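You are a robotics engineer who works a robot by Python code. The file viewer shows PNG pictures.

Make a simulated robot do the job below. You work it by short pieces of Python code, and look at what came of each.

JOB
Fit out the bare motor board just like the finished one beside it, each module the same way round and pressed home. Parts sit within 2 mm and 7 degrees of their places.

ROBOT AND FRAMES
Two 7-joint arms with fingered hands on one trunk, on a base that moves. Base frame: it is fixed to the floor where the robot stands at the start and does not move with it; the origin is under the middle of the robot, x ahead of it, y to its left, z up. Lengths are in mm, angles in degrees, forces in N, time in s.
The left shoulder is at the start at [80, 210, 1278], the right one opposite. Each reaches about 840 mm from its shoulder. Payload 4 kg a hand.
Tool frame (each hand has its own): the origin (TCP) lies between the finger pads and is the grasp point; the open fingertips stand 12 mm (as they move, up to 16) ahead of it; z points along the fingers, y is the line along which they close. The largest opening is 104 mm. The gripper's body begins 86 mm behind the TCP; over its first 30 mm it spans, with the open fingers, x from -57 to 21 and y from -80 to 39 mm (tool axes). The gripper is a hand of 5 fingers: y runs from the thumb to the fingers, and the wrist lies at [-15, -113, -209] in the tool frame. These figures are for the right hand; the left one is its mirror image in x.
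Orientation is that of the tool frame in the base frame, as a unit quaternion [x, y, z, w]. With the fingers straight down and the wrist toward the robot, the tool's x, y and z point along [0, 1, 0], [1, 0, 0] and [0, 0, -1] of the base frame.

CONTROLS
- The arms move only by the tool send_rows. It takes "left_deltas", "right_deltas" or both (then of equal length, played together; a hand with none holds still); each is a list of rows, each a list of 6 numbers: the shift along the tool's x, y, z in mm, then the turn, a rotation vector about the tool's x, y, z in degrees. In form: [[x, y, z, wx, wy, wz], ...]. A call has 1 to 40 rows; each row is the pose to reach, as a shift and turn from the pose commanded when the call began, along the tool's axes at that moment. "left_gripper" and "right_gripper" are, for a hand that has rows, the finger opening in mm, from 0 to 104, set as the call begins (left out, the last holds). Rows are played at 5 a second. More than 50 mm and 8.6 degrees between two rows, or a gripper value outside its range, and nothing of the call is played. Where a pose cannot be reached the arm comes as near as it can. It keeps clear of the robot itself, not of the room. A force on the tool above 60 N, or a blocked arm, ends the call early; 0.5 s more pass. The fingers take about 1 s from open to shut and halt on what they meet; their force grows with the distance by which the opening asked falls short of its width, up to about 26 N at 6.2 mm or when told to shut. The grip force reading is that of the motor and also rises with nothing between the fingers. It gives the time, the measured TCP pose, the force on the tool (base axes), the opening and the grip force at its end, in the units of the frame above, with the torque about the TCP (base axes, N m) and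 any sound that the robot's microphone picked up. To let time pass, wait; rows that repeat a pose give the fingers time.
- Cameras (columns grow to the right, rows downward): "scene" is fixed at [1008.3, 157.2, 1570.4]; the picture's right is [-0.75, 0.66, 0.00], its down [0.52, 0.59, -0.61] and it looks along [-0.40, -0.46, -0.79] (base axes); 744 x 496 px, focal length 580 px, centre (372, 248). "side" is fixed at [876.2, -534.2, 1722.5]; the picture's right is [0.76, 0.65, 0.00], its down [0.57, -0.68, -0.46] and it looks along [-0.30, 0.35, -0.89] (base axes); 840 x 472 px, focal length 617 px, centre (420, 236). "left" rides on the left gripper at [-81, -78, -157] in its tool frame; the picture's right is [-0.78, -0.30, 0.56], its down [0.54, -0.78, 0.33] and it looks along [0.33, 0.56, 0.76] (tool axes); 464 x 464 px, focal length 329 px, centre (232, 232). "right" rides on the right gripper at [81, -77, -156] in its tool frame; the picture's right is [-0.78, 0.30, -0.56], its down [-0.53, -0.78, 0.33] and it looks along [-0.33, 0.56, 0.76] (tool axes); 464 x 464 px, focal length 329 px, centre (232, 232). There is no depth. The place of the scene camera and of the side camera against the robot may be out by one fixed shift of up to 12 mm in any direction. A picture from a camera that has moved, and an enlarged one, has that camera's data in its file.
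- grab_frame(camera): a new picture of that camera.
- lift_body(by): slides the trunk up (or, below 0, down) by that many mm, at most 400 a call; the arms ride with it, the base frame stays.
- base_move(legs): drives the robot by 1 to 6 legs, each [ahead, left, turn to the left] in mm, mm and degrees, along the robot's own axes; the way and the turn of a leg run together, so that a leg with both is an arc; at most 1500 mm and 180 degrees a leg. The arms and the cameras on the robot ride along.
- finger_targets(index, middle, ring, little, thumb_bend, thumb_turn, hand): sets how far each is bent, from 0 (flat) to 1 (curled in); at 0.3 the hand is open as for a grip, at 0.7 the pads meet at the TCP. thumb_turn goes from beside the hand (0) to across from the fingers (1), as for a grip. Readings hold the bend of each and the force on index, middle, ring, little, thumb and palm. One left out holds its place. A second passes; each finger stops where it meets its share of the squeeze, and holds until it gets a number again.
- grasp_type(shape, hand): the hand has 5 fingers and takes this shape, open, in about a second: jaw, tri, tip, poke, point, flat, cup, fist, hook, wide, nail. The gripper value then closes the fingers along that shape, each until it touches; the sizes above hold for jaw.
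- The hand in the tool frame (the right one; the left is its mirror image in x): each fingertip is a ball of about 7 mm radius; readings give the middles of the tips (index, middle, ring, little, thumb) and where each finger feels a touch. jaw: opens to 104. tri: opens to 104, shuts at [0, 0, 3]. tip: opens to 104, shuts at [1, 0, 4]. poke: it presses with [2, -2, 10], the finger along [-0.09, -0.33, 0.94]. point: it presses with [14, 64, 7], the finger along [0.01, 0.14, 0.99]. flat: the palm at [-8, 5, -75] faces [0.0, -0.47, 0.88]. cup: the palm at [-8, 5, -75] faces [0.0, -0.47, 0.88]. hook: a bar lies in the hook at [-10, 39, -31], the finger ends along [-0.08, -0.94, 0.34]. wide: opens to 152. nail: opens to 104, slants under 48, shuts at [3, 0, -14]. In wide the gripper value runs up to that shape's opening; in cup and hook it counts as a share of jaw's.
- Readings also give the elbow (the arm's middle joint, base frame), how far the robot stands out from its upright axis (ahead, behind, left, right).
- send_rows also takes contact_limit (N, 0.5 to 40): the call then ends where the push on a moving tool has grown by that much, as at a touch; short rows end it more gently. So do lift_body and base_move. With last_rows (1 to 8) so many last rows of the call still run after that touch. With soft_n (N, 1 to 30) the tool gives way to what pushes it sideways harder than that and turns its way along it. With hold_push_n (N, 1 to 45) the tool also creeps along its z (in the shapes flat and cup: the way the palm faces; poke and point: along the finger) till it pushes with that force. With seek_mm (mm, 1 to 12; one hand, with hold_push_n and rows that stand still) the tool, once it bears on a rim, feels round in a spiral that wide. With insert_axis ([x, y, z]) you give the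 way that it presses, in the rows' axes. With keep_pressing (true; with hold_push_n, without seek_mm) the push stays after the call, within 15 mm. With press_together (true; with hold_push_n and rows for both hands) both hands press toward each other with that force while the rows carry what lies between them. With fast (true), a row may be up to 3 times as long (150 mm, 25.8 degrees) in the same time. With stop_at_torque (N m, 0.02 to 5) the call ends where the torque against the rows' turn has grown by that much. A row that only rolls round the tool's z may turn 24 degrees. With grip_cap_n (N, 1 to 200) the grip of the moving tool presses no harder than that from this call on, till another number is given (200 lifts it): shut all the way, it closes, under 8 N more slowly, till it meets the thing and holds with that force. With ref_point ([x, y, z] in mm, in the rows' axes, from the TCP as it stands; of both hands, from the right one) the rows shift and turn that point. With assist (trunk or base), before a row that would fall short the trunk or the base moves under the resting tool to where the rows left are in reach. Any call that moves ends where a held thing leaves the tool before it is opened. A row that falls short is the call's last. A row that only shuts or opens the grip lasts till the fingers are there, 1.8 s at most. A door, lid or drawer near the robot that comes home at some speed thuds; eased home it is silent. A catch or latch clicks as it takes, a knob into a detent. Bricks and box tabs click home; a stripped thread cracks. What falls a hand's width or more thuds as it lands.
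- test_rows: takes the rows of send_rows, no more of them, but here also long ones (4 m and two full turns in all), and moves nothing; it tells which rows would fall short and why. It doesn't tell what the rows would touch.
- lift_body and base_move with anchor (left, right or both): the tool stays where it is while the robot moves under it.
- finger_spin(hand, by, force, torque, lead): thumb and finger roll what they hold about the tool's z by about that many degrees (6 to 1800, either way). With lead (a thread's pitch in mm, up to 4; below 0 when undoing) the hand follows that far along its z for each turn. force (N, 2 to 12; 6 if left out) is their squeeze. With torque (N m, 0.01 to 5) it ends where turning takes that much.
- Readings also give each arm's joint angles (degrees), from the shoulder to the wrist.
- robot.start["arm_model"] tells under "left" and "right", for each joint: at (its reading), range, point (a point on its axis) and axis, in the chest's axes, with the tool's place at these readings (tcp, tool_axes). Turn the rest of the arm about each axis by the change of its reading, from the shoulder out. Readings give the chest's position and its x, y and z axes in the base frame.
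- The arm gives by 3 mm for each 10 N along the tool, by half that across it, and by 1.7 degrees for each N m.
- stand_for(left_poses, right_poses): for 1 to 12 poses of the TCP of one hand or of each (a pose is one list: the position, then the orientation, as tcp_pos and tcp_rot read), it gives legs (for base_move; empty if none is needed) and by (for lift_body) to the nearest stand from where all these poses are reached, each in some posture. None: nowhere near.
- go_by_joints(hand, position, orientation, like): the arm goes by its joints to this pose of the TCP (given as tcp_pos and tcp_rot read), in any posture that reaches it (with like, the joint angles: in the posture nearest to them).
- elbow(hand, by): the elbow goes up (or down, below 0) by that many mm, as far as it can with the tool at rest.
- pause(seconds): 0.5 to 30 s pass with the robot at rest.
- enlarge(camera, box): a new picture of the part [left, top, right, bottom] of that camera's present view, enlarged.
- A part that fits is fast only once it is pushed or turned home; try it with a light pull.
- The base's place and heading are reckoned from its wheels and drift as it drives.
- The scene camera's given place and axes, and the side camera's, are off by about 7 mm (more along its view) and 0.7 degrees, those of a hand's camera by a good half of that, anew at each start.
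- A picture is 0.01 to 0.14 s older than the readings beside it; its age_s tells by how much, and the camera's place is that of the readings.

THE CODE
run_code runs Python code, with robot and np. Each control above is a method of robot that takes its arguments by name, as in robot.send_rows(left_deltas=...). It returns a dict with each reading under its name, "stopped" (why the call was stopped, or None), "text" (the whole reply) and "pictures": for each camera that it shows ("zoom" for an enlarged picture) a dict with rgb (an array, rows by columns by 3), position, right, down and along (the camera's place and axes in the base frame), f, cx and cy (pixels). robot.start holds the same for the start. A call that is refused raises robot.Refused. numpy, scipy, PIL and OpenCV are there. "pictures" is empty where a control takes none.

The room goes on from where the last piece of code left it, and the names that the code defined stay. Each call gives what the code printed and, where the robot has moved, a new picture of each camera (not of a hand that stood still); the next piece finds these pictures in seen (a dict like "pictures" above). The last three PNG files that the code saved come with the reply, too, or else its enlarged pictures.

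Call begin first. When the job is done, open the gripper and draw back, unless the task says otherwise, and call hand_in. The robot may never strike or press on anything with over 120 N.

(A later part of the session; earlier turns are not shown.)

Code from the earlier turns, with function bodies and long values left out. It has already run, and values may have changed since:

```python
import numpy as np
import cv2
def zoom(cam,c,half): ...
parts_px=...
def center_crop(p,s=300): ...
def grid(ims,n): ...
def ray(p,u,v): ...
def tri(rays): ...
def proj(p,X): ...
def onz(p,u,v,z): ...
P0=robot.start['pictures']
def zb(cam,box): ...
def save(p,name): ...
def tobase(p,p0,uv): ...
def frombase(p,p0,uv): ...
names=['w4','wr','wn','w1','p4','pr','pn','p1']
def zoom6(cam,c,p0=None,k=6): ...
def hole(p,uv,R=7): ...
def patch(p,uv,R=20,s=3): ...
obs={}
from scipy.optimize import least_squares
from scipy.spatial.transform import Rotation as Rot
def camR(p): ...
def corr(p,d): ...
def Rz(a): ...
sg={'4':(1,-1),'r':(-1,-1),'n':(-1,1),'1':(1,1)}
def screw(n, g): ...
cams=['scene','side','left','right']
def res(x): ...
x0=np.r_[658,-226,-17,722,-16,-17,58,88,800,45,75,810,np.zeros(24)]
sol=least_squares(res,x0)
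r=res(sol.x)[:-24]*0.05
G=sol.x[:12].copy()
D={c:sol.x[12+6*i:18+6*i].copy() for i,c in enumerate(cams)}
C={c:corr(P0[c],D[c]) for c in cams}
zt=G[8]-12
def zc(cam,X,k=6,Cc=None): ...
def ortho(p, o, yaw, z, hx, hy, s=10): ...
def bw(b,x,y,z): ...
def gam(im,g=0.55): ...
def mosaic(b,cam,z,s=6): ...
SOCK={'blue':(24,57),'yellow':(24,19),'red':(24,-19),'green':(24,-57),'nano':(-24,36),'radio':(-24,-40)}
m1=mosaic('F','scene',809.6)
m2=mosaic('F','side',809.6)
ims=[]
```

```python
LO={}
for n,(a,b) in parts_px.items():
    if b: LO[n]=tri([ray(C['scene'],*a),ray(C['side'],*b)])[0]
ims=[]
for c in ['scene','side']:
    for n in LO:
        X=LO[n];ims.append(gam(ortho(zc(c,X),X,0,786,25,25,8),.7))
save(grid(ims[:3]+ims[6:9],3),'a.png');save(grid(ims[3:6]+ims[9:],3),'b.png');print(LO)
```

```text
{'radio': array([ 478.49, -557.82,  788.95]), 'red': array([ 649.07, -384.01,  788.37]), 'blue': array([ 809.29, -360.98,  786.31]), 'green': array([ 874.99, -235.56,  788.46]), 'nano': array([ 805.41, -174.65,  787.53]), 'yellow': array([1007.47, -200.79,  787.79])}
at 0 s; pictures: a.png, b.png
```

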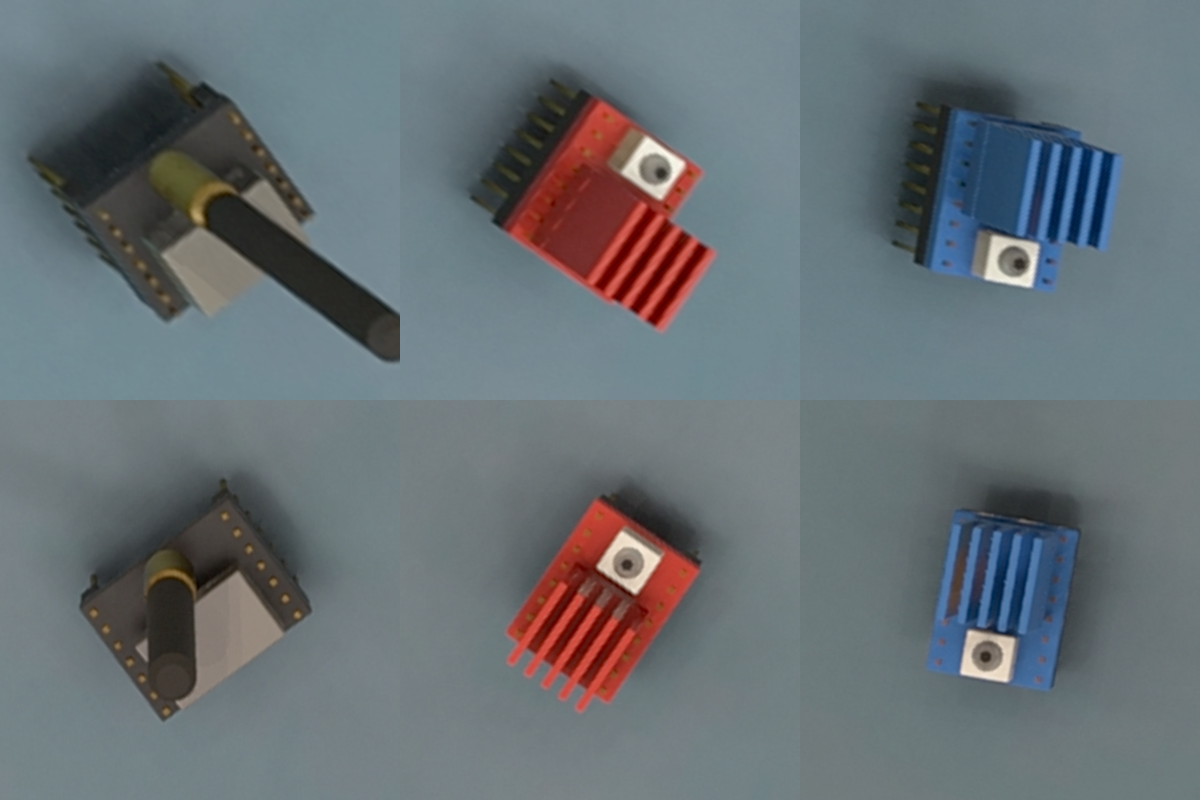

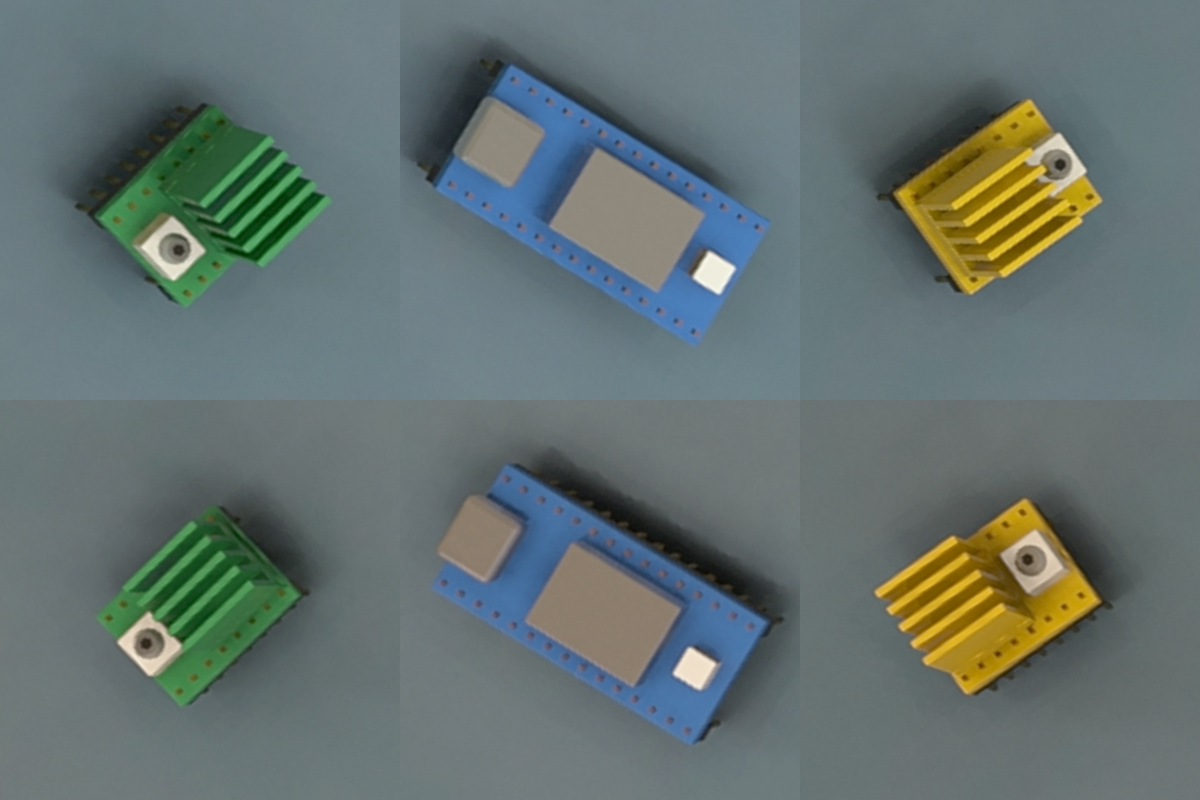

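```python
AM=robot.start['arm_model']
def fk(h,q,full=False):
    m=AM[h];R=np.eye(3);t=np.zeros(3);pts=[]
    for i in range(7):
        a=np.array(m['axis'][i]);a=a/np.linalg.norm(a);p=np.array(m['point'][i])
        pts.append(R@p+t)
        Ri=Rot.from_rotvec(a*np.radians(q[i]-m['at'][i])).as_matrix()
        t=t+R@(p-Ri@p);R=R@Ri
    T=np.array(m['tool_axes']).T
    if full: return R@np.array(m['tcp'])+t,R@T,pts
    return R@np.array(m['tcp'])+t,R@T
def Rdown(yaw):
    y=np.array([np.cos(np.radians(yaw)),np.sin(np.radians(yaw)),0]);z=np.array([0,0,-1.]);return np.array([np.cross(y,z),y,z]).T
def ik(h,P,R,q0=None,margin=4):
    m=AM[h];lo,hi=np.array(m['range']).T;lo=lo+margin;hi=hi-margin
    q0=np.clip(np.array(m['at'] if q0 is None else q0,float),lo+.1,hi-.1)
    def f(q):
        p,r=fk(h,q);return np.r_[p-P,np.degrees(Rot.from_matrix(r@R.T).as_rotvec())*3,(q-q0)*0.002]
    s=least_squares(f,q0,bounds=(lo,hi),max_nfev=40)
    return s.x,np.linalg.norm(s.fun[:6])
import time;t0=time.time()
for dz in [-490,-400]:
  for xy in [(420,-50),(420,-200),(550,-50),(620,-150),(700,-150)]:
    out=[]
    for rng in [range(0,181,15),range(0,-121,-15)]:
        q=None;last=None
        for yaw in rng:
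            q,e=ik('right',np.array([*xy,dz]),Rdown(yaw),q)
            if e<1: out.append(yaw)
    print(dz,xy,sorted(set(out)))
print(time.time()-t0)
```

```text
-490 (420, -50) [-120, -105, -90, -75, -60, -45, -30, -15, 0, 15, 30, 45, 60, 75, 90, 105, 120, 135, 150, 165, 180]
-490 (420, -200) [-120, -105, -90, -75, -60, -45, -30, -15, 0, 15, 30, 45, 60, 75, 90, 105, 120, 135, 150, 165, 180]
-490 (550, -50) [-75, -60, -45, -30, -15, 0, 15, 30, 45, 60, 75, 90, 105]
-490 (620, -150) [-75, -60, -45, -30, -15, 0, 15, 30, 45, 60]
-490 (700, -150) [-30, -15, 0, 15]
-400 (420, -50) [-120, -105, -90, -75, -60, -45, -30, -15, 0, 15, 30, 45, 60, 75, 90, 105, 120, 135, 150, 165, 180]
-400 (420, -200) [-120, -105, -90, -75, -60, -45, -30, -15, 0, 15, 30, 45, 60, 75, 90, 105, 120, 135, 150, 165, 180]
-400 (550, -50) [-105, -90, -75, -60, -45, -30, -15, 0, 15, 30, 45, 60, 75, 90, 105, 120]
-400 (620, -150) [-90, -75, -60, -45, -30, -15, 0, 15, 30, 45, 60, 75, 90]
-400 (700, -150) [-45, -30, -15, 0, 15, 30, 45]
47.402966260910034
at 0 s; pictures: none, as the robot has not moved
```

```python
TY=G[2]
def toT(X): return Rz(-TY)@np.asarray(X,float)
def frT(X): return Rz(TY)@np.asarray(X,float)
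print('right foot',toT(onz(C['right'],143,390,30)),toT(onz(C['right'],160,410,30)))
print('left foot',toT(onz(C['left'],298,378,30)),toT(onz(C['left'],298,386,30)))
print('base',[toT(onz(C['side'],*uv,230)) for uv in [(393,140),(392,185),(345,228),(270,243),(222,205)]])
for s in ['tri','nail','poke','tip']:
    r=robot.grasp_type(shape=s,hand='right');print(s,r['right_fingertips'],r['right_bend'],r['right_width'])
r=robot.send_rows(right_deltas=[[0]*6]*3,right_gripper=14);print(r['text'])
```

```text
right foot [ 581.1  -506.64   30.  ] [ 573.61 -596.17   30.  ]
left foot [535.46 595.16  30.  ] [508.86 599.16  30.  ]
base [array([ 41.78, 260.69, 230.  ]), array([173.99, 177.34, 230.  ]), array([223.62,  -3.02, 230.  ]), array([ 155.42, -196.84,  230.  ]), array([ -23.43, -257.78,  230.  ])]
tri [[8.2, 57.6, 2.6], [-9.1, 59.0, 4.3], [-24.9, -7.6, -49.4], [-35.8, -9.7, -54.5], [-0.2, -59.2, 2.7]] [0.31, 0.3, 0.92, 0.92, 0.3, 0.97] 102.0
nail [[1.4, 55.3, 3.9], [-9.3, -2.7, -42.6], [-25.1, -7.4, -54.1], [-37.2, -7.9, -61.8], [-0.2, -59.2, 2.7]] [0.32, 0.9, 0.95, 0.96, 0.3, 0.97] 100.4
poke [[2.2, 6.5, 4.7], [-8.9, -3.9, -42.8], [-24.2, -7.6, -51.5], [-38.2, -9.6, -57.0], [10.3, 0.1, -36.9]] [0.67, 0.9, 0.92, 0.93, 1.0, 0.95] 0.0
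tip [[-0.5, 56.4, 3.3], [-9.2, -3.8, -46.8], [-25.3, -7.0, -55.3], [-36.6, -9.0, -60.8], [0.2, -57.6, 2.4]] [0.31, 0.93, 0.95, 0.96, 0.32, 0.98] 97.6
t: 7.4
left_tcp_pos: [578.1, -19.7, 1115.3]
left_tcp_rot: [0.707, 0.708, 0.001, -0.001]
left_force: [0.0, -0.1, 0.2]
left_mean force: [0.17, 0.05, -0.02]
left_wrist_torque: [0.0, 0.03, 0.0]
left_width: 103.5
left_finger_force: 0.1
left_shape: jaw
left_bend: [0.3, 0.3, 0.3, 0.3, 0.3, 0.97]
left_finger forces: [0.1, 0.0, 0.1, 0.0, 0.0, 0.1]
left_fingertips: [[-5.7, 57.9, 2.7], [11.0, 58.6, 3.7], [28.2, 60.3, -0.1], [42.6, 56.7, -18.6], [-0.6, -58.7, 1.4]]
left_joint angles: [-16.0, 59.3, -21.3, 78.0, -0.8, -103.2, 32.2]
left_elbow: [320.7, 148.7, 1109.4]
right_tcp_pos: [367.7, -326.5, 1038.3]
right_tcp_rot: [0.707, 0.707, -0.001, -0.001]
right_force: [0.2, 0.0, -0.6]
right_mean force: [0.04, 0.15, 0.18]
right_wrist_torque: [-0.03, 0.0, -0.01]
right_width: 12.8
right_finger_force: 0.1
right_shape: tip
right_bend: [0.64, 0.93, 0.95, 0.96, 0.65, 1.0]
right_finger forces: [0.0, 0.0, 0.0, 0.1, 0.0, 0.0]
right_fingertips: [[1.4, 14.4, 3.1], [-9.2, -3.8, -46.8], [-25.3, -7.0, -55.3], [-37.4, -8.2, -62.5], [0.0, -14.7, 3.1]]
right_joint angles: [23.1, 17.7, 15.7, 129.7, 19.7, -115.6, -25.7]
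right_elbow: [148.8, -231.3, 987.2]
right joints allow a turn about the tool's z of: [250.0, -210.0]
trunk travel left (down, up): [-653.0, 187.0]
robot x, y, heading: [0.9, 1.4, -0.3]
stands out: [655.0, 270.0, 289.0, 390.0]
chest position: [2.3, -1.0, 1278.2]
chest axes: [[1.0, 0.0, -0.0024], [0.0, 1.0, 0.0008], [0.0024, -0.0008, 1.0]]
at 7 s; pictures: scene, right, side
```

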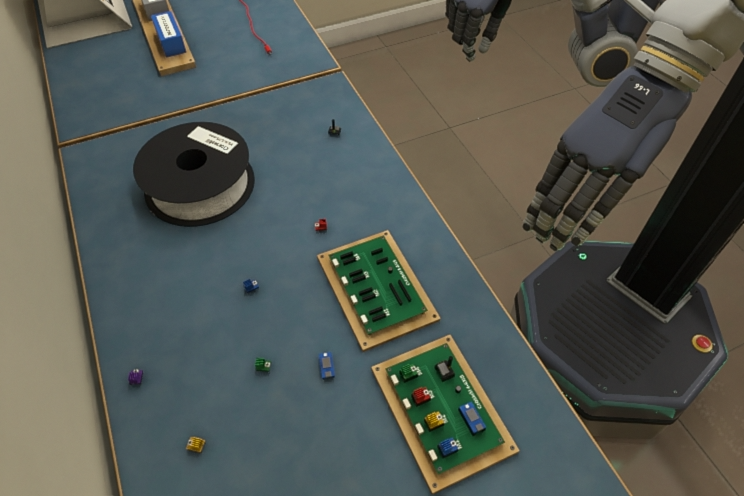

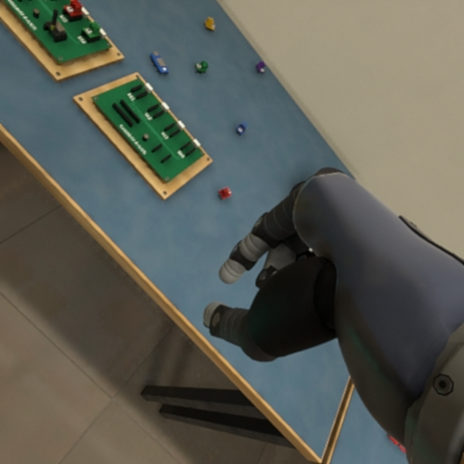

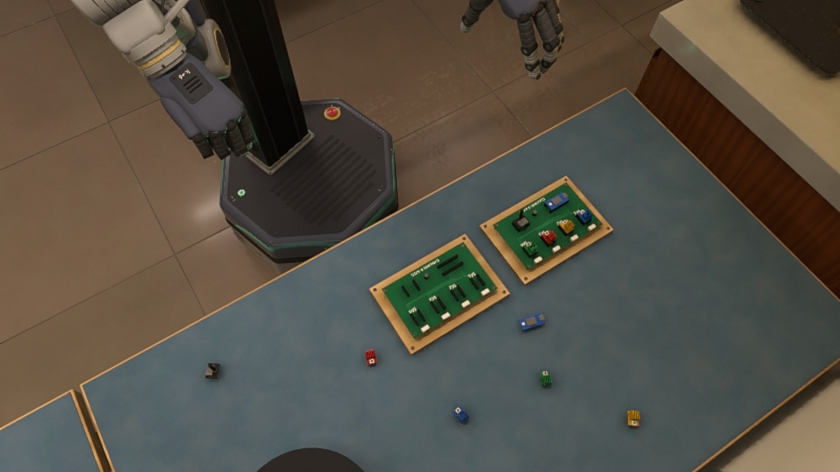

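```python
r=robot.base_move(legs=[[0,0,-17.0],[350,68,0]]);print(r['text'])
```

```text
t: 11.6
left_tcp_pos: [897.3, -227.1, 1114.6]
left_tcp_rot: [0.805, 0.594, 0.001, -0.001]
left_force: [-0.3, -0.7, 0.0]
left_wrist_torque: [0.0, -0.01, 0.03]
left_width: 103.5
left_finger_force: 0.1
left_shape: jaw
left_bend: [0.3, 0.3, 0.3, 0.3, 0.3, 0.97]
left_finger forces: [0.1, 0.0, 0.0, 0.0, 0.0, 0.0]
left_fingertips: [[-5.7, 57.9, 2.7], [11.0, 58.6, 3.7], [28.2, 60.3, -0.1], [42.6, 56.7, -18.6], [-0.6, -58.7, 1.4]]
left_joint angles: [-16.1, 59.4, -21.3, 78.0, -0.8, -103.2, 32.2]
left_elbow: [701.1, 10.2, 1108.1]
right_tcp_pos: [606.0, -458.0, 1037.8]
right_tcp_rot: [0.805, 0.593, 0.0, -0.002]
right_force: [0.0, 0.3, 0.3]
right_wrist_torque: [0.01, 0.03, -0.02]
right_width: 12.8
right_finger_force: 0.1
right_shape: tip
right_bend: [0.64, 0.93, 0.95, 0.96, 0.65, 1.0]
right_finger forces: [0.0, 0.0, 0.1, 0.1, 0.0, 0.0]
right_fingertips: [[1.4, 14.4, 3.1], [-9.2, -3.8, -46.8], [-25.3, -7.0, -55.3], [-37.4, -8.2, -62.5], [0.0, -14.7, 3.1]]
right_joint angles: [23.1, 17.7, 15.7, 129.8, 19.8, -115.7, -25.7]
right_elbow: [426.1, -301.8, 985.6]
trunk travel left (down, up): [-653.0, 187.0]
robot x, y, heading: [347.1, -32.7, -17.3]
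stands out: [655.0, 270.0, 289.0, 390.0]
chest position: [354.7, -37.7, 1278.3]
chest axes: [[0.9555, -0.2951, -0.0025], [0.2951, 0.9555, 0.0008], [0.0021, -0.0015, 1.0]]
at 12 s; pictures: scene, right, left, side
```

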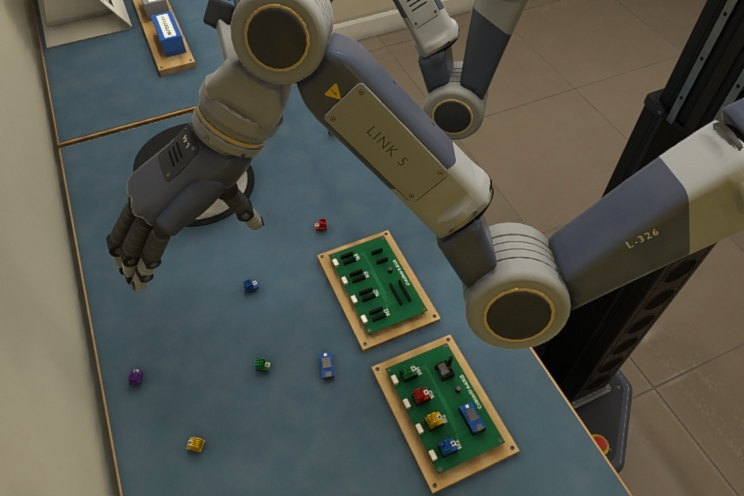

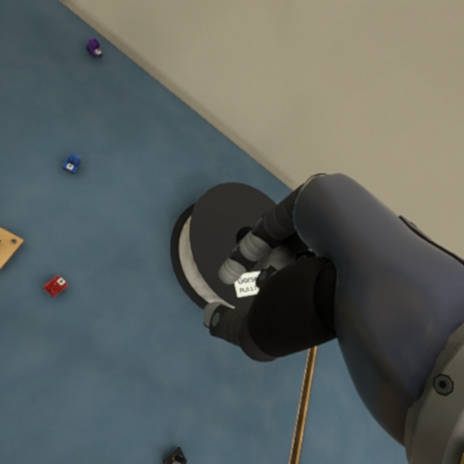

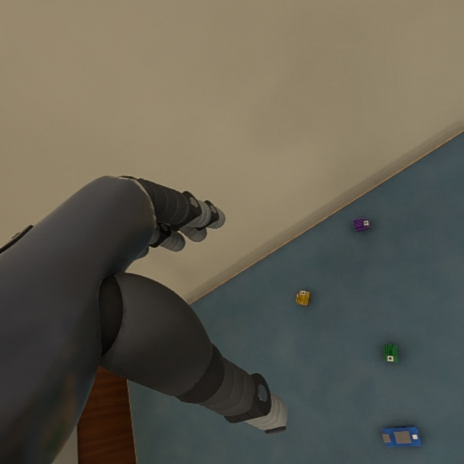

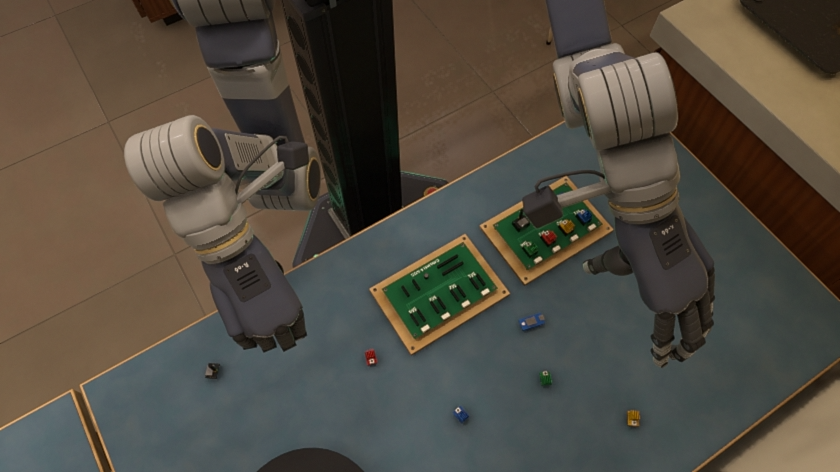

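```python
S={'r':r}
def upd(r):
    S['r']=r
    if r.get('stopped'): print('STOPPED:',r['stopped'])
    return r
def pose(h,r=None):
    r=r or S['r'];return np.array(r[h+'_tcp_pos'],float),Rot.from_quat(r[h+'_tcp_rot']).as_matrix()
def yawof(R): return np.degrees(np.arctan2(R[1,1],R[0,1]))
def rows_to(h,P,R,step=40,astep=8,rv=None):
    p0,R0=pose(h)
    d=R0.T@(np.asarray(P)-p0)
    w=np.degrees(Rot.from_matrix(R0.T@R).as_rotvec()) if rv is None else np.asarray(rv,float)
    n=int(max(1,np.ceil(np.linalg.norm(d)/step),np.ceil(np.linalg.norm(w)/astep)))
    return [list(map(float,np.r_[d,w]*(i+1)/n)) for i in range(n)]
def go(h,P,R,step=40,astep=8,test=True,hold=1,**kw):
    rows=rows_to(h,P,R,step,astep)
    if test:
        t=robot.test_rows(**{h+'_deltas':rows})
        S['t']=t
        if 'short' in t['text'] and 'no row' not in t['text'].lower(): 
            print('TEST:',t['text']);return None
    rows=rows+[rows[-1]]*hold
    return upd(robot.send_rows(**{h+'_deltas':rows[:40]},**kw))
def st(h):
    p,R=pose(h);r=S['r']
    print(h,'T',toT(p),'yaw %.1f'%(yawof(R)-TY),'z',toT(R[:,2])*100,'F',r[h+'_force'],'w',r[h+'_width'],r[h+'_finger_force'],'q',r[h+'_joint angles'],'elb',toT(r[h+'_elbow']),'chest z',r['chest position'][2])
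def RT(yaw): return Rdown(yaw+TY)
t=robot.test_rows(left_deltas=rows_to('left',frT([660,400,1080]),RT(0)));print(t)
t=robot.test_rows(right_deltas=rows_to('right',frT([1400,400,1080]),RT(0)));print(t)
```

```text
{'stopped': None, 'text': 'every row is in reach\nleft fingertips at the last pose, as now bent (base frame): [[803.0, 164.0, 1078.0], [809.0, 180.0, 1077.0], [815.0, 196.0, 1080.0], [816.0, 211.0, 1099.0], [693.0, 204.0, 1079.0]]', 'every row is in reach': '', 'left fingertips at the last pose, as now bent (base frame)': [[803.0, 164.0, 1078.0], [809.0, 180.0, 1077.0], [815.0, 196.0, 1080.0], [816.0, 211.0, 1099.0], [693.0, 204.0, 1079.0]], 'pictures': {}}
{'stopped': None, 'text': 'right hand would fall short: row 10, 11, 12, 13, 14, 15, 16, 17, 18, 19, 20, 21, 22, 23, 24 (row 10: the arm would meet the other arm; short by 10.0 mm and 0.0 degrees; no clear posture reaches the last pose from here; it does with the base 424.0 mm ahead and 424.0 to the left; with assist the robot looks for a place from which the rows are in reach)\nright fingertips at the last pose, as now bent (base frame): [[1469.0, -36.0, 1076.0], [1449.0, -40.0, 1127.0], [1441.0, -55.0, 1135.0], [1437.0, -66.0, 1142.0], [1441.0, -29.0, 1077.0]]', 'right hand would fall short': 'row 10, 11, 12, 13, 14, 15, 16, 17, 18, 19, 20, 21, 22, 23, 24 (row 10: the arm would meet the other arm; short by 10.0 mm and 0.0 degrees; no clear posture reaches the last pose from here; it does with the base 424.0 mm ahead and 424.0 to the left; with assist the robot looks for a place from which the rows are in reach)', 'right fingertips at the last pose, as now bent (base frame)': [[1469.0, -36.0, 1076.0], [1449.0, -40.0, 1127.0], [1441.0, -55.0, 1135.0], [1437.0, -66.0, 1142.0], [1441.0, -29.0, 1077.0]], 'pictures':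 {}}
at 12 s; pictures: scene, side
```

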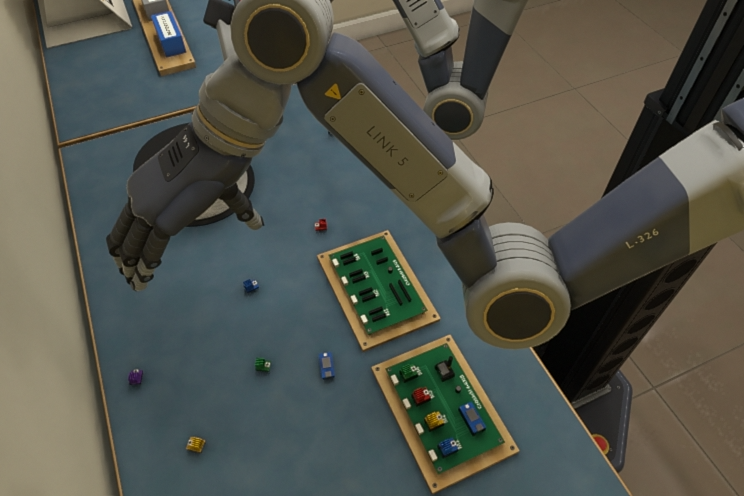

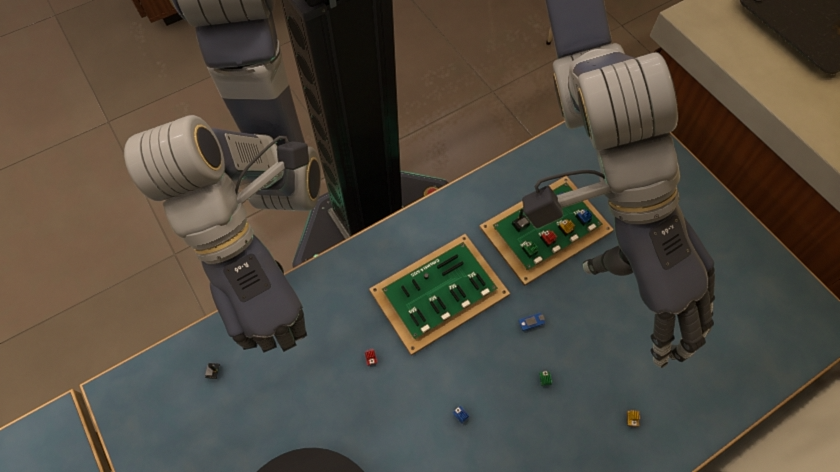

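```python
def go(h,P,R,step=40,astep=8,test=True,hold=1,rv=None,**kw):
    rows=rows_to(h,P,R,step,astep,rv)
    if test:
        t=robot.test_rows(**{h+'_deltas':rows})
        if 'every row is in reach' not in t['text']:
            print('TEST:',t['text'][:500]);raise RuntimeError('not in reach')
    rows=rows+[rows[-1]]*hold
    return upd(robot.send_rows(**{h+'_deltas':rows[:40]},**kw))
go('left',frT([700,380,1050]),RT(0));st('left')
r=go('right',frT([690,-130,930]),RT(0));st('right');print(r['pictures'].keys())
```

```text
left T [ 697.83  381.02 1049.7 ] yaw 0.2 z [  -0.04    0.28 -100.  ] F [0.0, 0.0, -0.6] w 103.7 0.0 q [57.9, 19.2, -23.7, 134.5, 29.9, -115.5, -11.3] elb [460.51 354.39 986.3 ] chest z 1277.8
right T [ 690.85 -129.91  928.2 ] yaw 0.1 z [  -0.16    0.12 -100.  ] F [0.1, -0.6, 0.9] w 12.9 0.0 q [5.5, -19.2, -2.4, 132.4, 1.3, -76.4, -3.2] elb [ 309.28 -129.95  998.2 ] chest z 1277.5
dict_keys([])
at 17 s; pictures: scene, right, left, side
```

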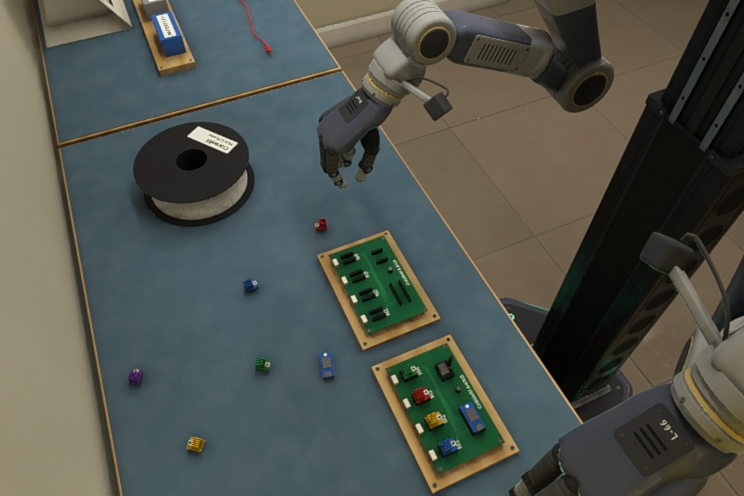

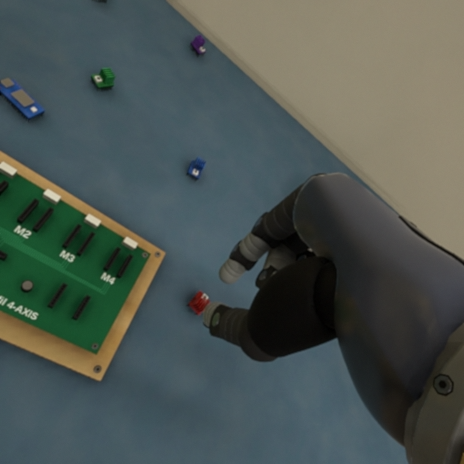

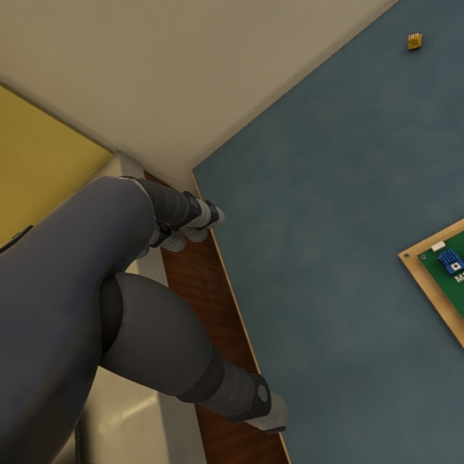

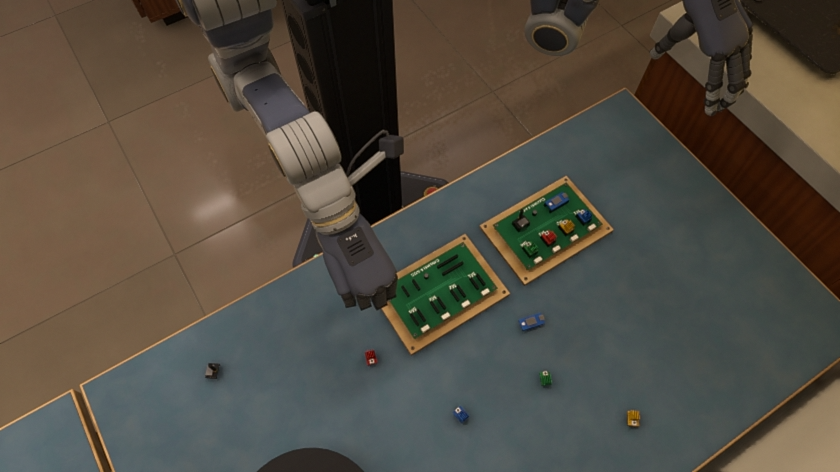

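```python
SCR={a+b:screw(a+b,G) for a in 'BF' for b in names}
def withpose(p,Cc):
    q=dict(p)
    for a in ['position','right','down','along']: q[a]=Cc[a]
    return q
def zcam(cam,Cc,X,k=6):
    return withpose(zoom6(cam,proj(Cc,X),P0[cam],k),Cc)
def find_screw(p,X,big,R=8,s=12):
    im=ortho(p,X,0,X[2],R+3,R+3,s).astype(np.float32)
    g=im.mean(2);sat=(im.max(2)-im.min(2))/(im.max(2)+5)
    rr=1.0 if big else 0.8
    n=int(2*s);yy,xx=np.mgrid[-n:n+1,-n:n+1];d=np.hypot(xx,yy)/s
    kc=(d<0.6*rr).astype(np.float32);kc/=kc.sum()
    kr=((d>1.2*rr)&(d<1.6*rr)).astype(np.float32);kr/=kr.sum()
    lg=np.log(g+8)
    c=cv2.filter2D(lg,-1,kc);m=cv2.filter2D(lg,-1,kr);v=np.sqrt(np.maximum(cv2.filter2D(lg*lg,-1,kr)-m*m,0))
    sc=m-c-1.5*v-1.0*cv2.filter2D(sat,-1,kr)
    b=3*s;sc2=sc[b:-b,b:-b];j,i=np.unravel_index(np.argmax(sc2),sc2.shape);best=sc2[j,i];j+=b;i+=b
    u,vv=float(i),float(j)
    for it in range(3):
        i,j=int(round(u)),int(round(vv))
        w=g[j-n:j+n+1,i-n:i+n+1]
        if w.shape!=d.shape: return None,-9,im
        lo=(w*kc).sum();hi=(w*kr).sum()
        t=np.clip((lo+0.7*(hi-lo)-w)/(0.4*(hi-lo)+1e-6),0,1)*(d<1.4*rr)
        if t.sum()<1: return None,-9,im
        u=i+(t*xx).sum()/t.sum();vv=j+(t*yy).sum()/t.sum()
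    W=X+np.array([R+3-(vv+.5)/s,R+3-(u+.5)/s,0])
    return W,best,im.astype(np.uint8)
def locate(cam,C0,R=8,verbose=True,thr=0.1):
    o={};h,w=P0[cam]['rgb'].shape[:2]
    for n,X in SCR.items():
        if (X-C0['position'])@C0['along']<50: continue
        uv=proj(C0,X)
        if not(5<uv[0]<w-5 and 5<uv[1]<h-5): continue
        p=zcam(cam,C0,X);W,sc,im=find_screw(p,X,n[1]=='w',R)
        if verbose>1: print(n,sc,None if W is None else W-X)
        if sc>thr: o[n]=proj(C0,W)
    def fit(o):
        f=lambda d:np.r_[np.concatenate([(proj(corr(C0,d),SCR[n])-uv)/0.05 for n,uv in o.items()]),d/np.array([5,5,5,1,1,1])]
        s=least_squares(f,np.zeros(6));return s.x,np.linalg.norm(s.fun[:-6].reshape(-1,2),axis=1)*0.05
    if len(o)<3: print('few screws',list(o));return None,o
    while True:
        d,e=fit(o)
        if e.max()<0.2 or len(o)<=4: break
        # drop the one whose removal helps most
        k=min(o,key=lambda k:fit({a:b for a,b in o.items() if a!=k})[1].max());del o[k]
    if verbose: print(cam,'screws',list(o),'max err %.3f'%e.max(),'corr',d)
    return corr(C0,d),o
def frame(cam):
    r=robot.grab_frame(camera=cam);return r['pictures'][cam],r
p,rr=frame('right');print(rr.keys())
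Cc,o=locate('right',p,R=14,verbose=2)
```

```text
dict_keys(['stopped', 'text', 'taken', 'pictures'])
Bw4 0.9391763 [-5.34 11.51  0.  ]
Bwr 0.8039159 [ 1.52 -1.66  0.  ]
Bp4 0.76025575 [-0.97 -1.43  0.  ]
Bpr 0.7418118 [ 1.23 -1.85  0.  ]
right screws ['Bw4', 'Bwr', 'Bp4', 'Bpr'] max err 3.852 corr [-97.27  -7.07 -20.02  -0.14  17.58  -6.68]
at 17 s; pictures: 155_zoom.png, 156_zoom.png, 157_zoom.png
```

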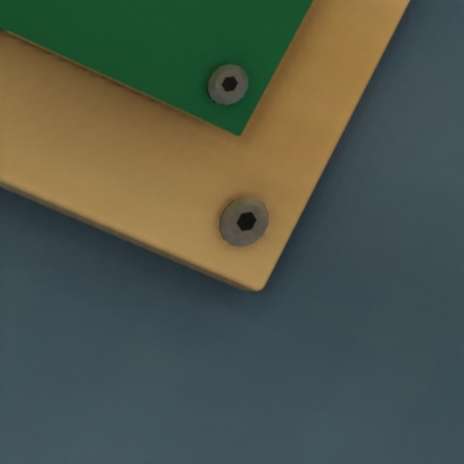

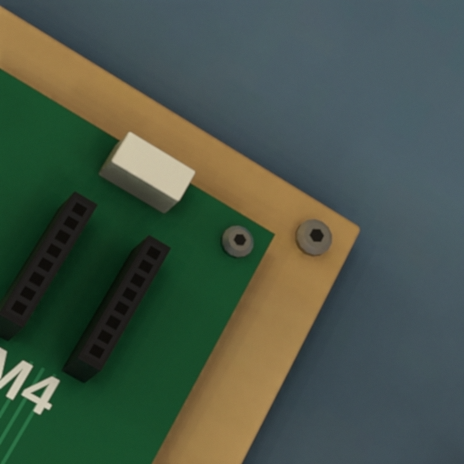

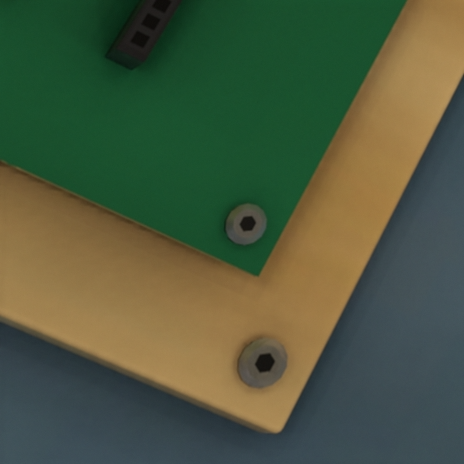

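```python
CAL=[]
def cal(h,R=5):
    p,_=frame(h);Cc,o=locate(h,p,R=R)
    CAL.append(dict(h=h,p={k:v for k,v in p.items() if k!='rgb'},o=o,tcp=pose(h),Cc=Cc))
    return Cc
cal('right')
for X,yaw in [((700,-20,930),0),((700,-20,900),-40),((700,-20,930),30),((700,-20,900),60),((700,-20,930),90),((720,20,890),90)]:
    go('right',frT(X),RT(yaw));st('right');cal('right')
save(np.zeros((8,8,3),np.uint8),'z.png')
```

```text
right screws ['Bw4', 'Bwr', 'Bp4', 'Bpr'] max err 0.009 corr [ 0.79 -0.07 -7.93  0.33  0.01 -0.04]
right T [699.95 -19.29 931.4 ] yaw 0.1 z [  -0.44    0.08 -100.  ] F [-0.1, 0.0, 0.6] w 12.9 0.1 q [-5.5, -10.1, -24.8, 126.6, -21.1, -84.0, 24.6] elb [ 359.97 -156.47  984.4 ] chest z 1277.5
right screws ['Bwr', 'Bw1', 'Bpr', 'Bpn', 'Bp1', 'Fw4'] max err 0.006 corr [  0.6    0.55 -10.01   0.27  -0.04  -0.05]
right T [700.59 -22.02 899.3 ] yaw -39.9 z [  1.    -0.78 -99.99] F [-0.6, -0.1, 0.1] w 12.9 0.0 q [-10.1, 0.1, -35.9, 111.8, -39.0, -104.9, 73.5] elb [ 410.77 -153.1   978.2 ] chest z 1277.5
right screws ['Bw4', 'Bwn', 'Bw1', 'Bp4', 'Bpn', 'Bp1'] max err 0.013 corr [ 0.09  0.88 -8.68  0.42  0.   -0.11]
right T [699.74 -20.3  929.1 ] yaw 30.0 z [  -0.3     0.33 -100.  ] F [-0.5, 0.0, -0.3] w 12.9 0.1 q [-2.7, -10.0, -11.2, 126.7, 8.3, -81.3, -15.1] elb [ 354.02 -148.48  986.9 ] chest z 1277.5
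right screws ['Bw4', 'Bwn', 'Bw1', 'Bp4', 'Bpr', 'Bpn', 'Bp1', 'Fw4', 'Fp4', 'Fpr'] max err 0.015 corr [ 1.8  -0.34 -9.7   0.45  0.03  0.06]
right T [699.67 -20.42 900.7 ] yaw 59.9 z [   0.    0. -100.] F [0.7, -0.4, -0.4] w 12.9 0.2 q [0.4, -4.5, -3.4, 116.2, 30.1, -89.2, -51.2] elb [ 385.17 -139.19  979.  ] chest z 1277.5
right screws ['Bw4', 'Bwn', 'Bw1', 'Bp4', 'Bpr', 'Bpn', 'Bp1', 'Fw4', 'Fwr', 'Fp4', 'Fpr'] max err 0.018 corr [ 0.79 -0.12 -8.44  0.24  0.04 -0.1 ]
right T [701.32 -20.33 929.6 ] yaw 90.0 z [  -0.43    0.14 -100.  ] F [-0.4, 0.3, 0.1] w 12.9 0.0 q [1.5, 10.3, -2.8, 108.0, 41.1, -111.3, -70.7] elb [ 460.73 -139.31  981.4 ] chest z 1276.9
right screws ['Bwr', 'Bwn', 'Bp4', 'Bpr', 'Bpn', 'Bp1', 'Fw4', 'Fwr', 'Fp4', 'Fpr'] max err 0.021 corr [ 1.71  0.83 -8.54  0.29 -0.   -0.03]
right T [719.24  19.3  890.4 ] yaw 89.8 z [   0.4     0.06 -100.  ] F [-0.8, -1.1, 0.4] w 12.9 0.0 q [-3.0, 10.2, -6.2, 99.8, 38.2, -100.1, -70.5] elb [ 458.6  -141.55  979.1 ] chest z 1276.9
right screws ['Bwn', 'Bw1', 'Bpn', 'Bp1', 'Fw4', 'Fwr', 'Fp4', 'Fpr'] max err 0.010 corr [ 0.87  1.3  -9.19  0.35 -0.08  0.02]
at 27 s; pictures: scene, right, side, z.png
```

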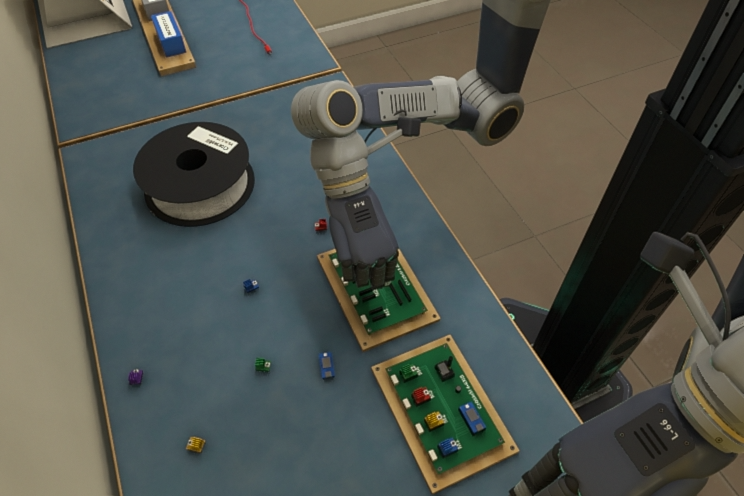

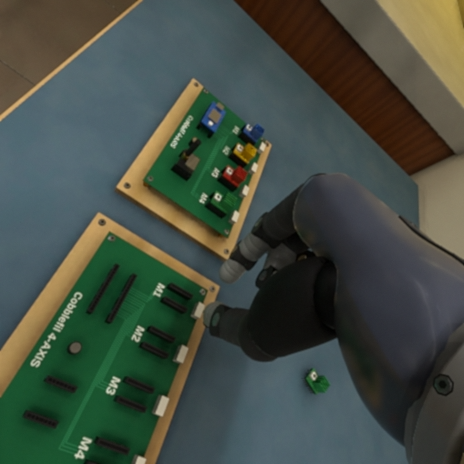

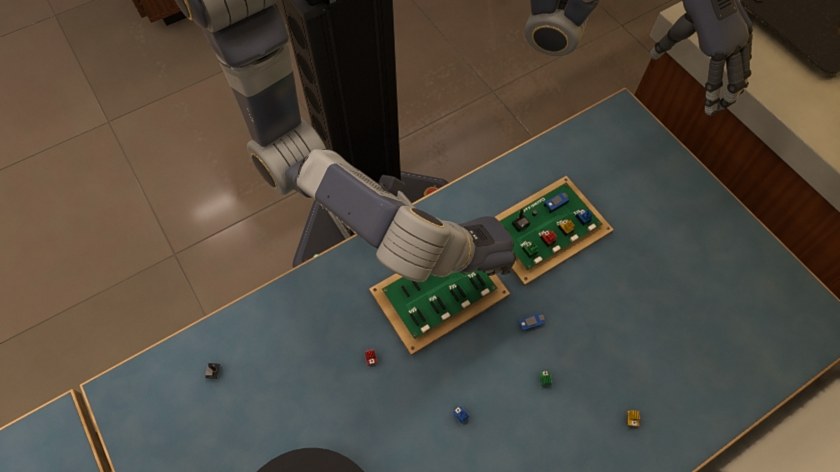

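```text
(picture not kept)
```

```python
def tilt(R,ax,deg): return R@Rot.from_rotvec(np.radians(deg)*np.array(ax,float)).as_matrix()
for X,R in [((700,-20,920),tilt(RT(90),[1,0,0],22)),((700,-20,920),tilt(RT(90),[0,1,0],22)),((700,0,920),tilt(RT(90),[1,0,0],-22)),((700,-20,920),tilt(RT(60),[0,1,0],-22)),((700,0,920),tilt(RT(0),[0,1,0],-22)),((700,0,920),tilt(RT(0),[1,0,0],22)),((700,-20,920),RT(0))]:
    try:
        go('right',frT(X),R);st('right');cal('right',R=7)
    except RuntimeError as e: pass
def handeye(h,cal):
    def f(x):
        r=[]
        for c in cal:
            # true camera = W * (nominal camera * E)
            q=corr(c['p'],x[:6]);Rw=Rot.from_rotvec(np.radians(x[9:12])).as_matrix();c0=bw('B',0,0,800)
            Rt=camR(c['Cc']);tool=np.array([0,0,0.])
            pos=c0+Rw@(q['position']-c0)+x[6:9];Rq=Rw@camR(q)
            # compare at a point 190 mm along the view
            r+=list((pos+190*Rq[:,2])-(c['Cc']['position']+190*Rt[:,2]))+list(np.degrees(Rot.from_matrix(Rt.T@Rq).as_rotvec())*4)
        return np.r_[r,x[9:11]*5]
    s=least_squares(f,np.zeros(12));print(s.x);print(s.fun[:-2].reshape(-1,6));return s.x
HE=handeye('right',[c for c in CAL if c['Cc'] is not None and len(c['o'])>=5])
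save(np.zeros((8,8,3),np.uint8),'z.png')
```

```text
right T [700.33 -17.49 920.8 ] yaw 89.9 z [ -0.15 -37.15 -92.84] F [0.0, -0.4, 0.2] w 12.9 0.1 q [-6.8, 15.2, -13.0, 106.9, 19.5, -115.0, -61.1] elb [ 486.12 -138.1   982.8 ] chest z 1276.9
right screws ['Bw4', 'Bwr', 'Bwn', 'Bp4', 'Bpr', 'Bpn', 'Bp1', 'Fw4', 'Fwr', 'Fp4', 'Fpr'] max err 0.013 corr [ 2.36 -0.16 -8.95  0.36  0.   -0.12]
right T [700.45 -21.23 918.6 ] yaw 90.1 z [-37.65  -0.59 -92.64] F [-1.2, 0.8, -0.4] w 12.9 0.0 q [19.8, 22.5, -27.0, 88.5, 55.5, -115.3, -56.1] elb [ 516.18 -180.79  993.4 ] chest z 1277.3
right screws ['Bwr', 'Bwn', 'Bpr', 'Bpn', 'Fwr', 'Fwn', 'Fw1', 'Fpr', 'Fpn', 'Fp1'] max err 0.013 corr [ 2.78  1.45 -9.34  0.27  0.05  0.01]
right T [698.57   0.92 921.4 ] yaw 89.8 z [  0.38  37.2  -92.82] F [0.1, -0.1, 0.0] w 12.9 0.0 q [28.1, 4.6, -20.4, 100.4, 62.5, -103.3, -80.9] elb [ 427.74 -149.07  978.8 ] chest z 1279.3
right screws ['Bwn', 'Bpn', 'Fwr', 'Fpr', 'Fp1'] max err 0.006 corr [ 0.34  2.04 -9.52  0.39 -0.04 -0.13]
right T [699.85 -20.99 919.3 ] yaw 60.6 z [ 32.84 -17.92 -92.74] F [0.5, 0.5, -0.4] w 12.9 0.1 q [19.9, -20.4, -29.4, 127.0, 10.2, -71.3, -63.2] elb [ 309.01 -109.93 1004.  ] chest z 1279.3
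right screws ['Bw4', 'Bwn', 'Bw1', 'Bp4', 'Bpr', 'Bpn', 'Bp1', 'Fw4', 'Fwr', 'Fp4', 'Fpr'] max err 0.024 corr [ 0.64  0.88 -9.09  0.37 -0.04 -0.12]
right T [702.    -0.32 919.4 ] yaw 0.1 z [ -0.54 -37.57 -92.67] F [0.0, -0.1, 0.5] w 12.9 0.1 q [53.0, -24.8, -88.5, 111.5, -58.9, -81.9, 15.5] elb [ 333.97  -50.19 1005.  ] chest z 1279.2
right screws ['Bwr', 'Bw1', 'Bp4', 'Bpr', 'Bpn', 'Bp1', 'Fw4'] max err 0.016 corr [-0.06 -0.48 -9.7   0.38  0.08 -0.02]
right T [699.43   1.19 919.3 ] yaw -0.0 z [-37.08  -0.03 -92.87] F [0.2, 0.2, 0.1] w 12.9 0.1 q [87.8, -36.8, -94.8, 112.7, -37.5, -95.7, -7.7] elb [ 403.33   40.14 1036.7 ] chest z 1278.9
right screws ['Bwr', 'Bwn', 'Bw1', 'Bpr', 'Bpn', 'Bp1', 'Fw4', 'Fwr', 'Fp4', 'Fpr'] max err 0.026 corr [  0.56   0.45 -10.09   0.28   0.03  -0.07]
right T [700.25 -20.24 920.  ] yaw 0.1 z [  -0.32    0.24 -100.  ] F [0.1, -0.3, 0.0] w 12.9 0.1 q [39.8, -24.6, -58.3, 125.3, -27.0, -73.7, 7.9] elb [ 313.44  -66.33 1010.7 ] chest z 1279.2
right screws ['Bwr', 'Bwn', 'Bw1', 'Bpr', 'Bpn', 'Bp1', 'Fw4', 'Fp4'] max err 0.015 corr [ 0.83 -0.99 -8.1   0.26  0.03 -0.1 ]
[  1.89   0.16 -11.13   0.3    0.03   0.01   0.83   0.18  -2.18  -0.02   0.01   0.08]
[[ 0.86 -0.31 -0.33  0.25  0.23 -0.07]
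 [ 0.14  0.5   0.83 -0.28  0.07  0.22]
 [-0.66 -0.2  -1.4  -0.47 -0.11 -0.51]
 [-0.15 -0.62  0.4   0.34 -0.19  0.16]
 [-0.4  -0.26  0.17  0.16 -0.05 -0.1 ]
 [ 0.66  0.36  0.35 -0.09  0.24 -0.29]
 [-0.26 -0.63 -0.37 -0.15  0.04  0.2 ]
 [-0.63  0.48 -0.2   0.13 -0.3  -0.25]
 [ 0.72  0.02  0.68 -0.2   0.02  0.37]
 [ 0.04  0.55  0.25 -0.06  0.22  0.27]
 [-0.31 -0.03 -0.04 -0.09 -0.19 -0.12]
 [ 1.31 -0.39 -0.71  0.15  0.05 -0.01]
 [-1.34  0.55  0.37  0.31 -0.05  0.13]]
at 38 s; pictures: scene, right, side, z.png
```

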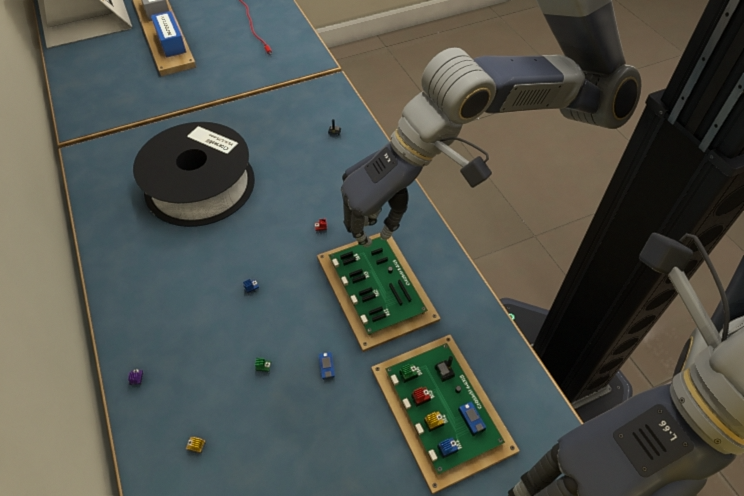

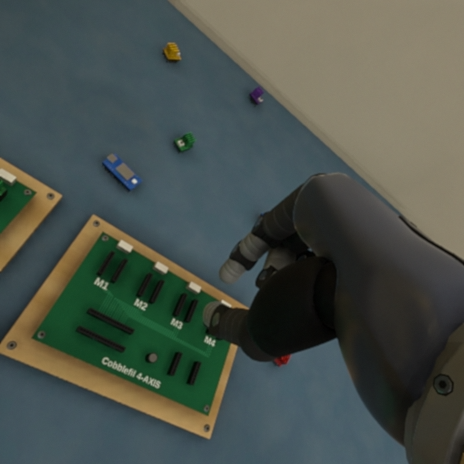

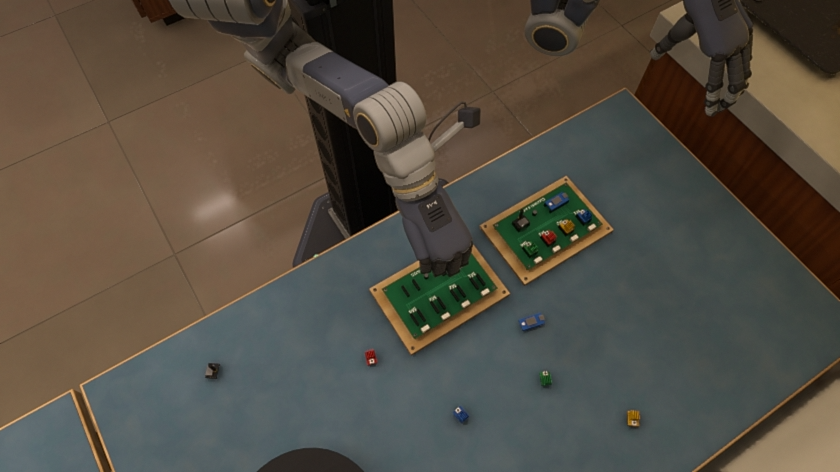

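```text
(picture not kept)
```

```python
def box(x0,x1,y0,y1,z0,z1):
    E=[]
    for z in (z0,z1):
        c=[(x0,y0,z),(x1,y0,z),(x1,y1,z),(x0,y1,z)]
        E+=[(c[i],c[(i+1)%4]) for i in range(4)]
    E+=[((x,y,z0),(x,y,z1)) for x in (x0,x1) for y in (y0,y1)]
    return E
def rect(x0,x1,y0,y1,z): return box(x0,x1,y0,y1,z,z)[:4]
def circ(x,y,z,r,n=12):
    a=np.linspace(0,2*np.pi,n+1);p=[(x+r*np.cos(t),y+r*np.sin(t),z) for t in a];return list(zip(p[:-1],p[1:]))
PINS={'drv':[(2.54*(i-3.5),s*6.35) for s in (-1,1) for i in range(8)],'nano':[(s*7.62,2.54*(i-7)) for s in (-1,1) for i in range(15)],'radio':[(2.54*(i-3),s*10.16) for s in (-1,1) for i in range(7)]}
MOD={'drv':rect(-10.16,10.16,-7.75,7.75,0)+rect(-2.5,9.5,-5.65,5.65,10.7)+rect(-10,-4,-3,3,2.6),
     'nano':rect(-9,9,-19.05,19.05,0)+rect(-5.8,5.8,-10,6,2.5)+rect(-4.5,4.5,12.5,20.5,3.2),
     'radio':rect(-8.9,8.9,-11.5,11.5,0)+rect(-2,8,-8,8,2.5)+circ(-5,0,27,2.7)}
KIND={'blue':'drv','yellow':'drv','red':'drv','green':'drv','nano':'nano','radio':'radio'}
def draw(p,kind,Pm,Rm,R=110,s=2,g=.65,pins=True,tips=False,extra=None,wire=True):
    c=proj(p,Pm);u,v=int(c[0]),int(c[1])
    im=cv2.copyMakeBorder(gam(p['rgb'],g),400,400,400,400,cv2.BORDER_CONSTANT)
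    im=cv2.resize(im[v+400-R:v+400+R,u+400-R:u+400+R],None,fx=s,fy=s,interpolation=cv2.INTER_CUBIC).copy()
    f=lambda X:tuple(np.round(((proj(p,X)-[u-R,v-R])*s-.5)*16).astype(int))
    W=lambda a:Pm+Rm@np.array(a,float)
    if wire:
        for a,b in MOD[kind]: cv2.line(im,f(W(a)),f(W(b)),(255,0,255),1,cv2.LINE_AA,4)
        if pins:
            for x,y in PINS[kind]: cv2.circle(im,f(W((x,y,.2))),16,(0,255,255),-1,cv2.LINE_AA,4)
        if tips:
            for x,y in PINS[kind]: cv2.circle(im,f(W((x,y,-10.1))),16,(255,255,0),-1,cv2.LINE_AA,4)
    for X in (extra if extra is not None else []): cv2.circle(im,f(X),24,(255,60,0),-1,cv2.LINE_AA,4)
    return im
ims=[]
for c in ['scene','side']:
    for n in ['red','nano','radio']:
        X=bw('F',*SOCK[n],809.6);ims.append(draw(zc(c,X),KIND[n],X,Rz(TY),R=100 if n!='red' else 67,s=2 if n!='red' else 3)[:400,:400])
save(grid(ims,3),'a.png')
```

```text
at 38 s; pictures: a.png
```

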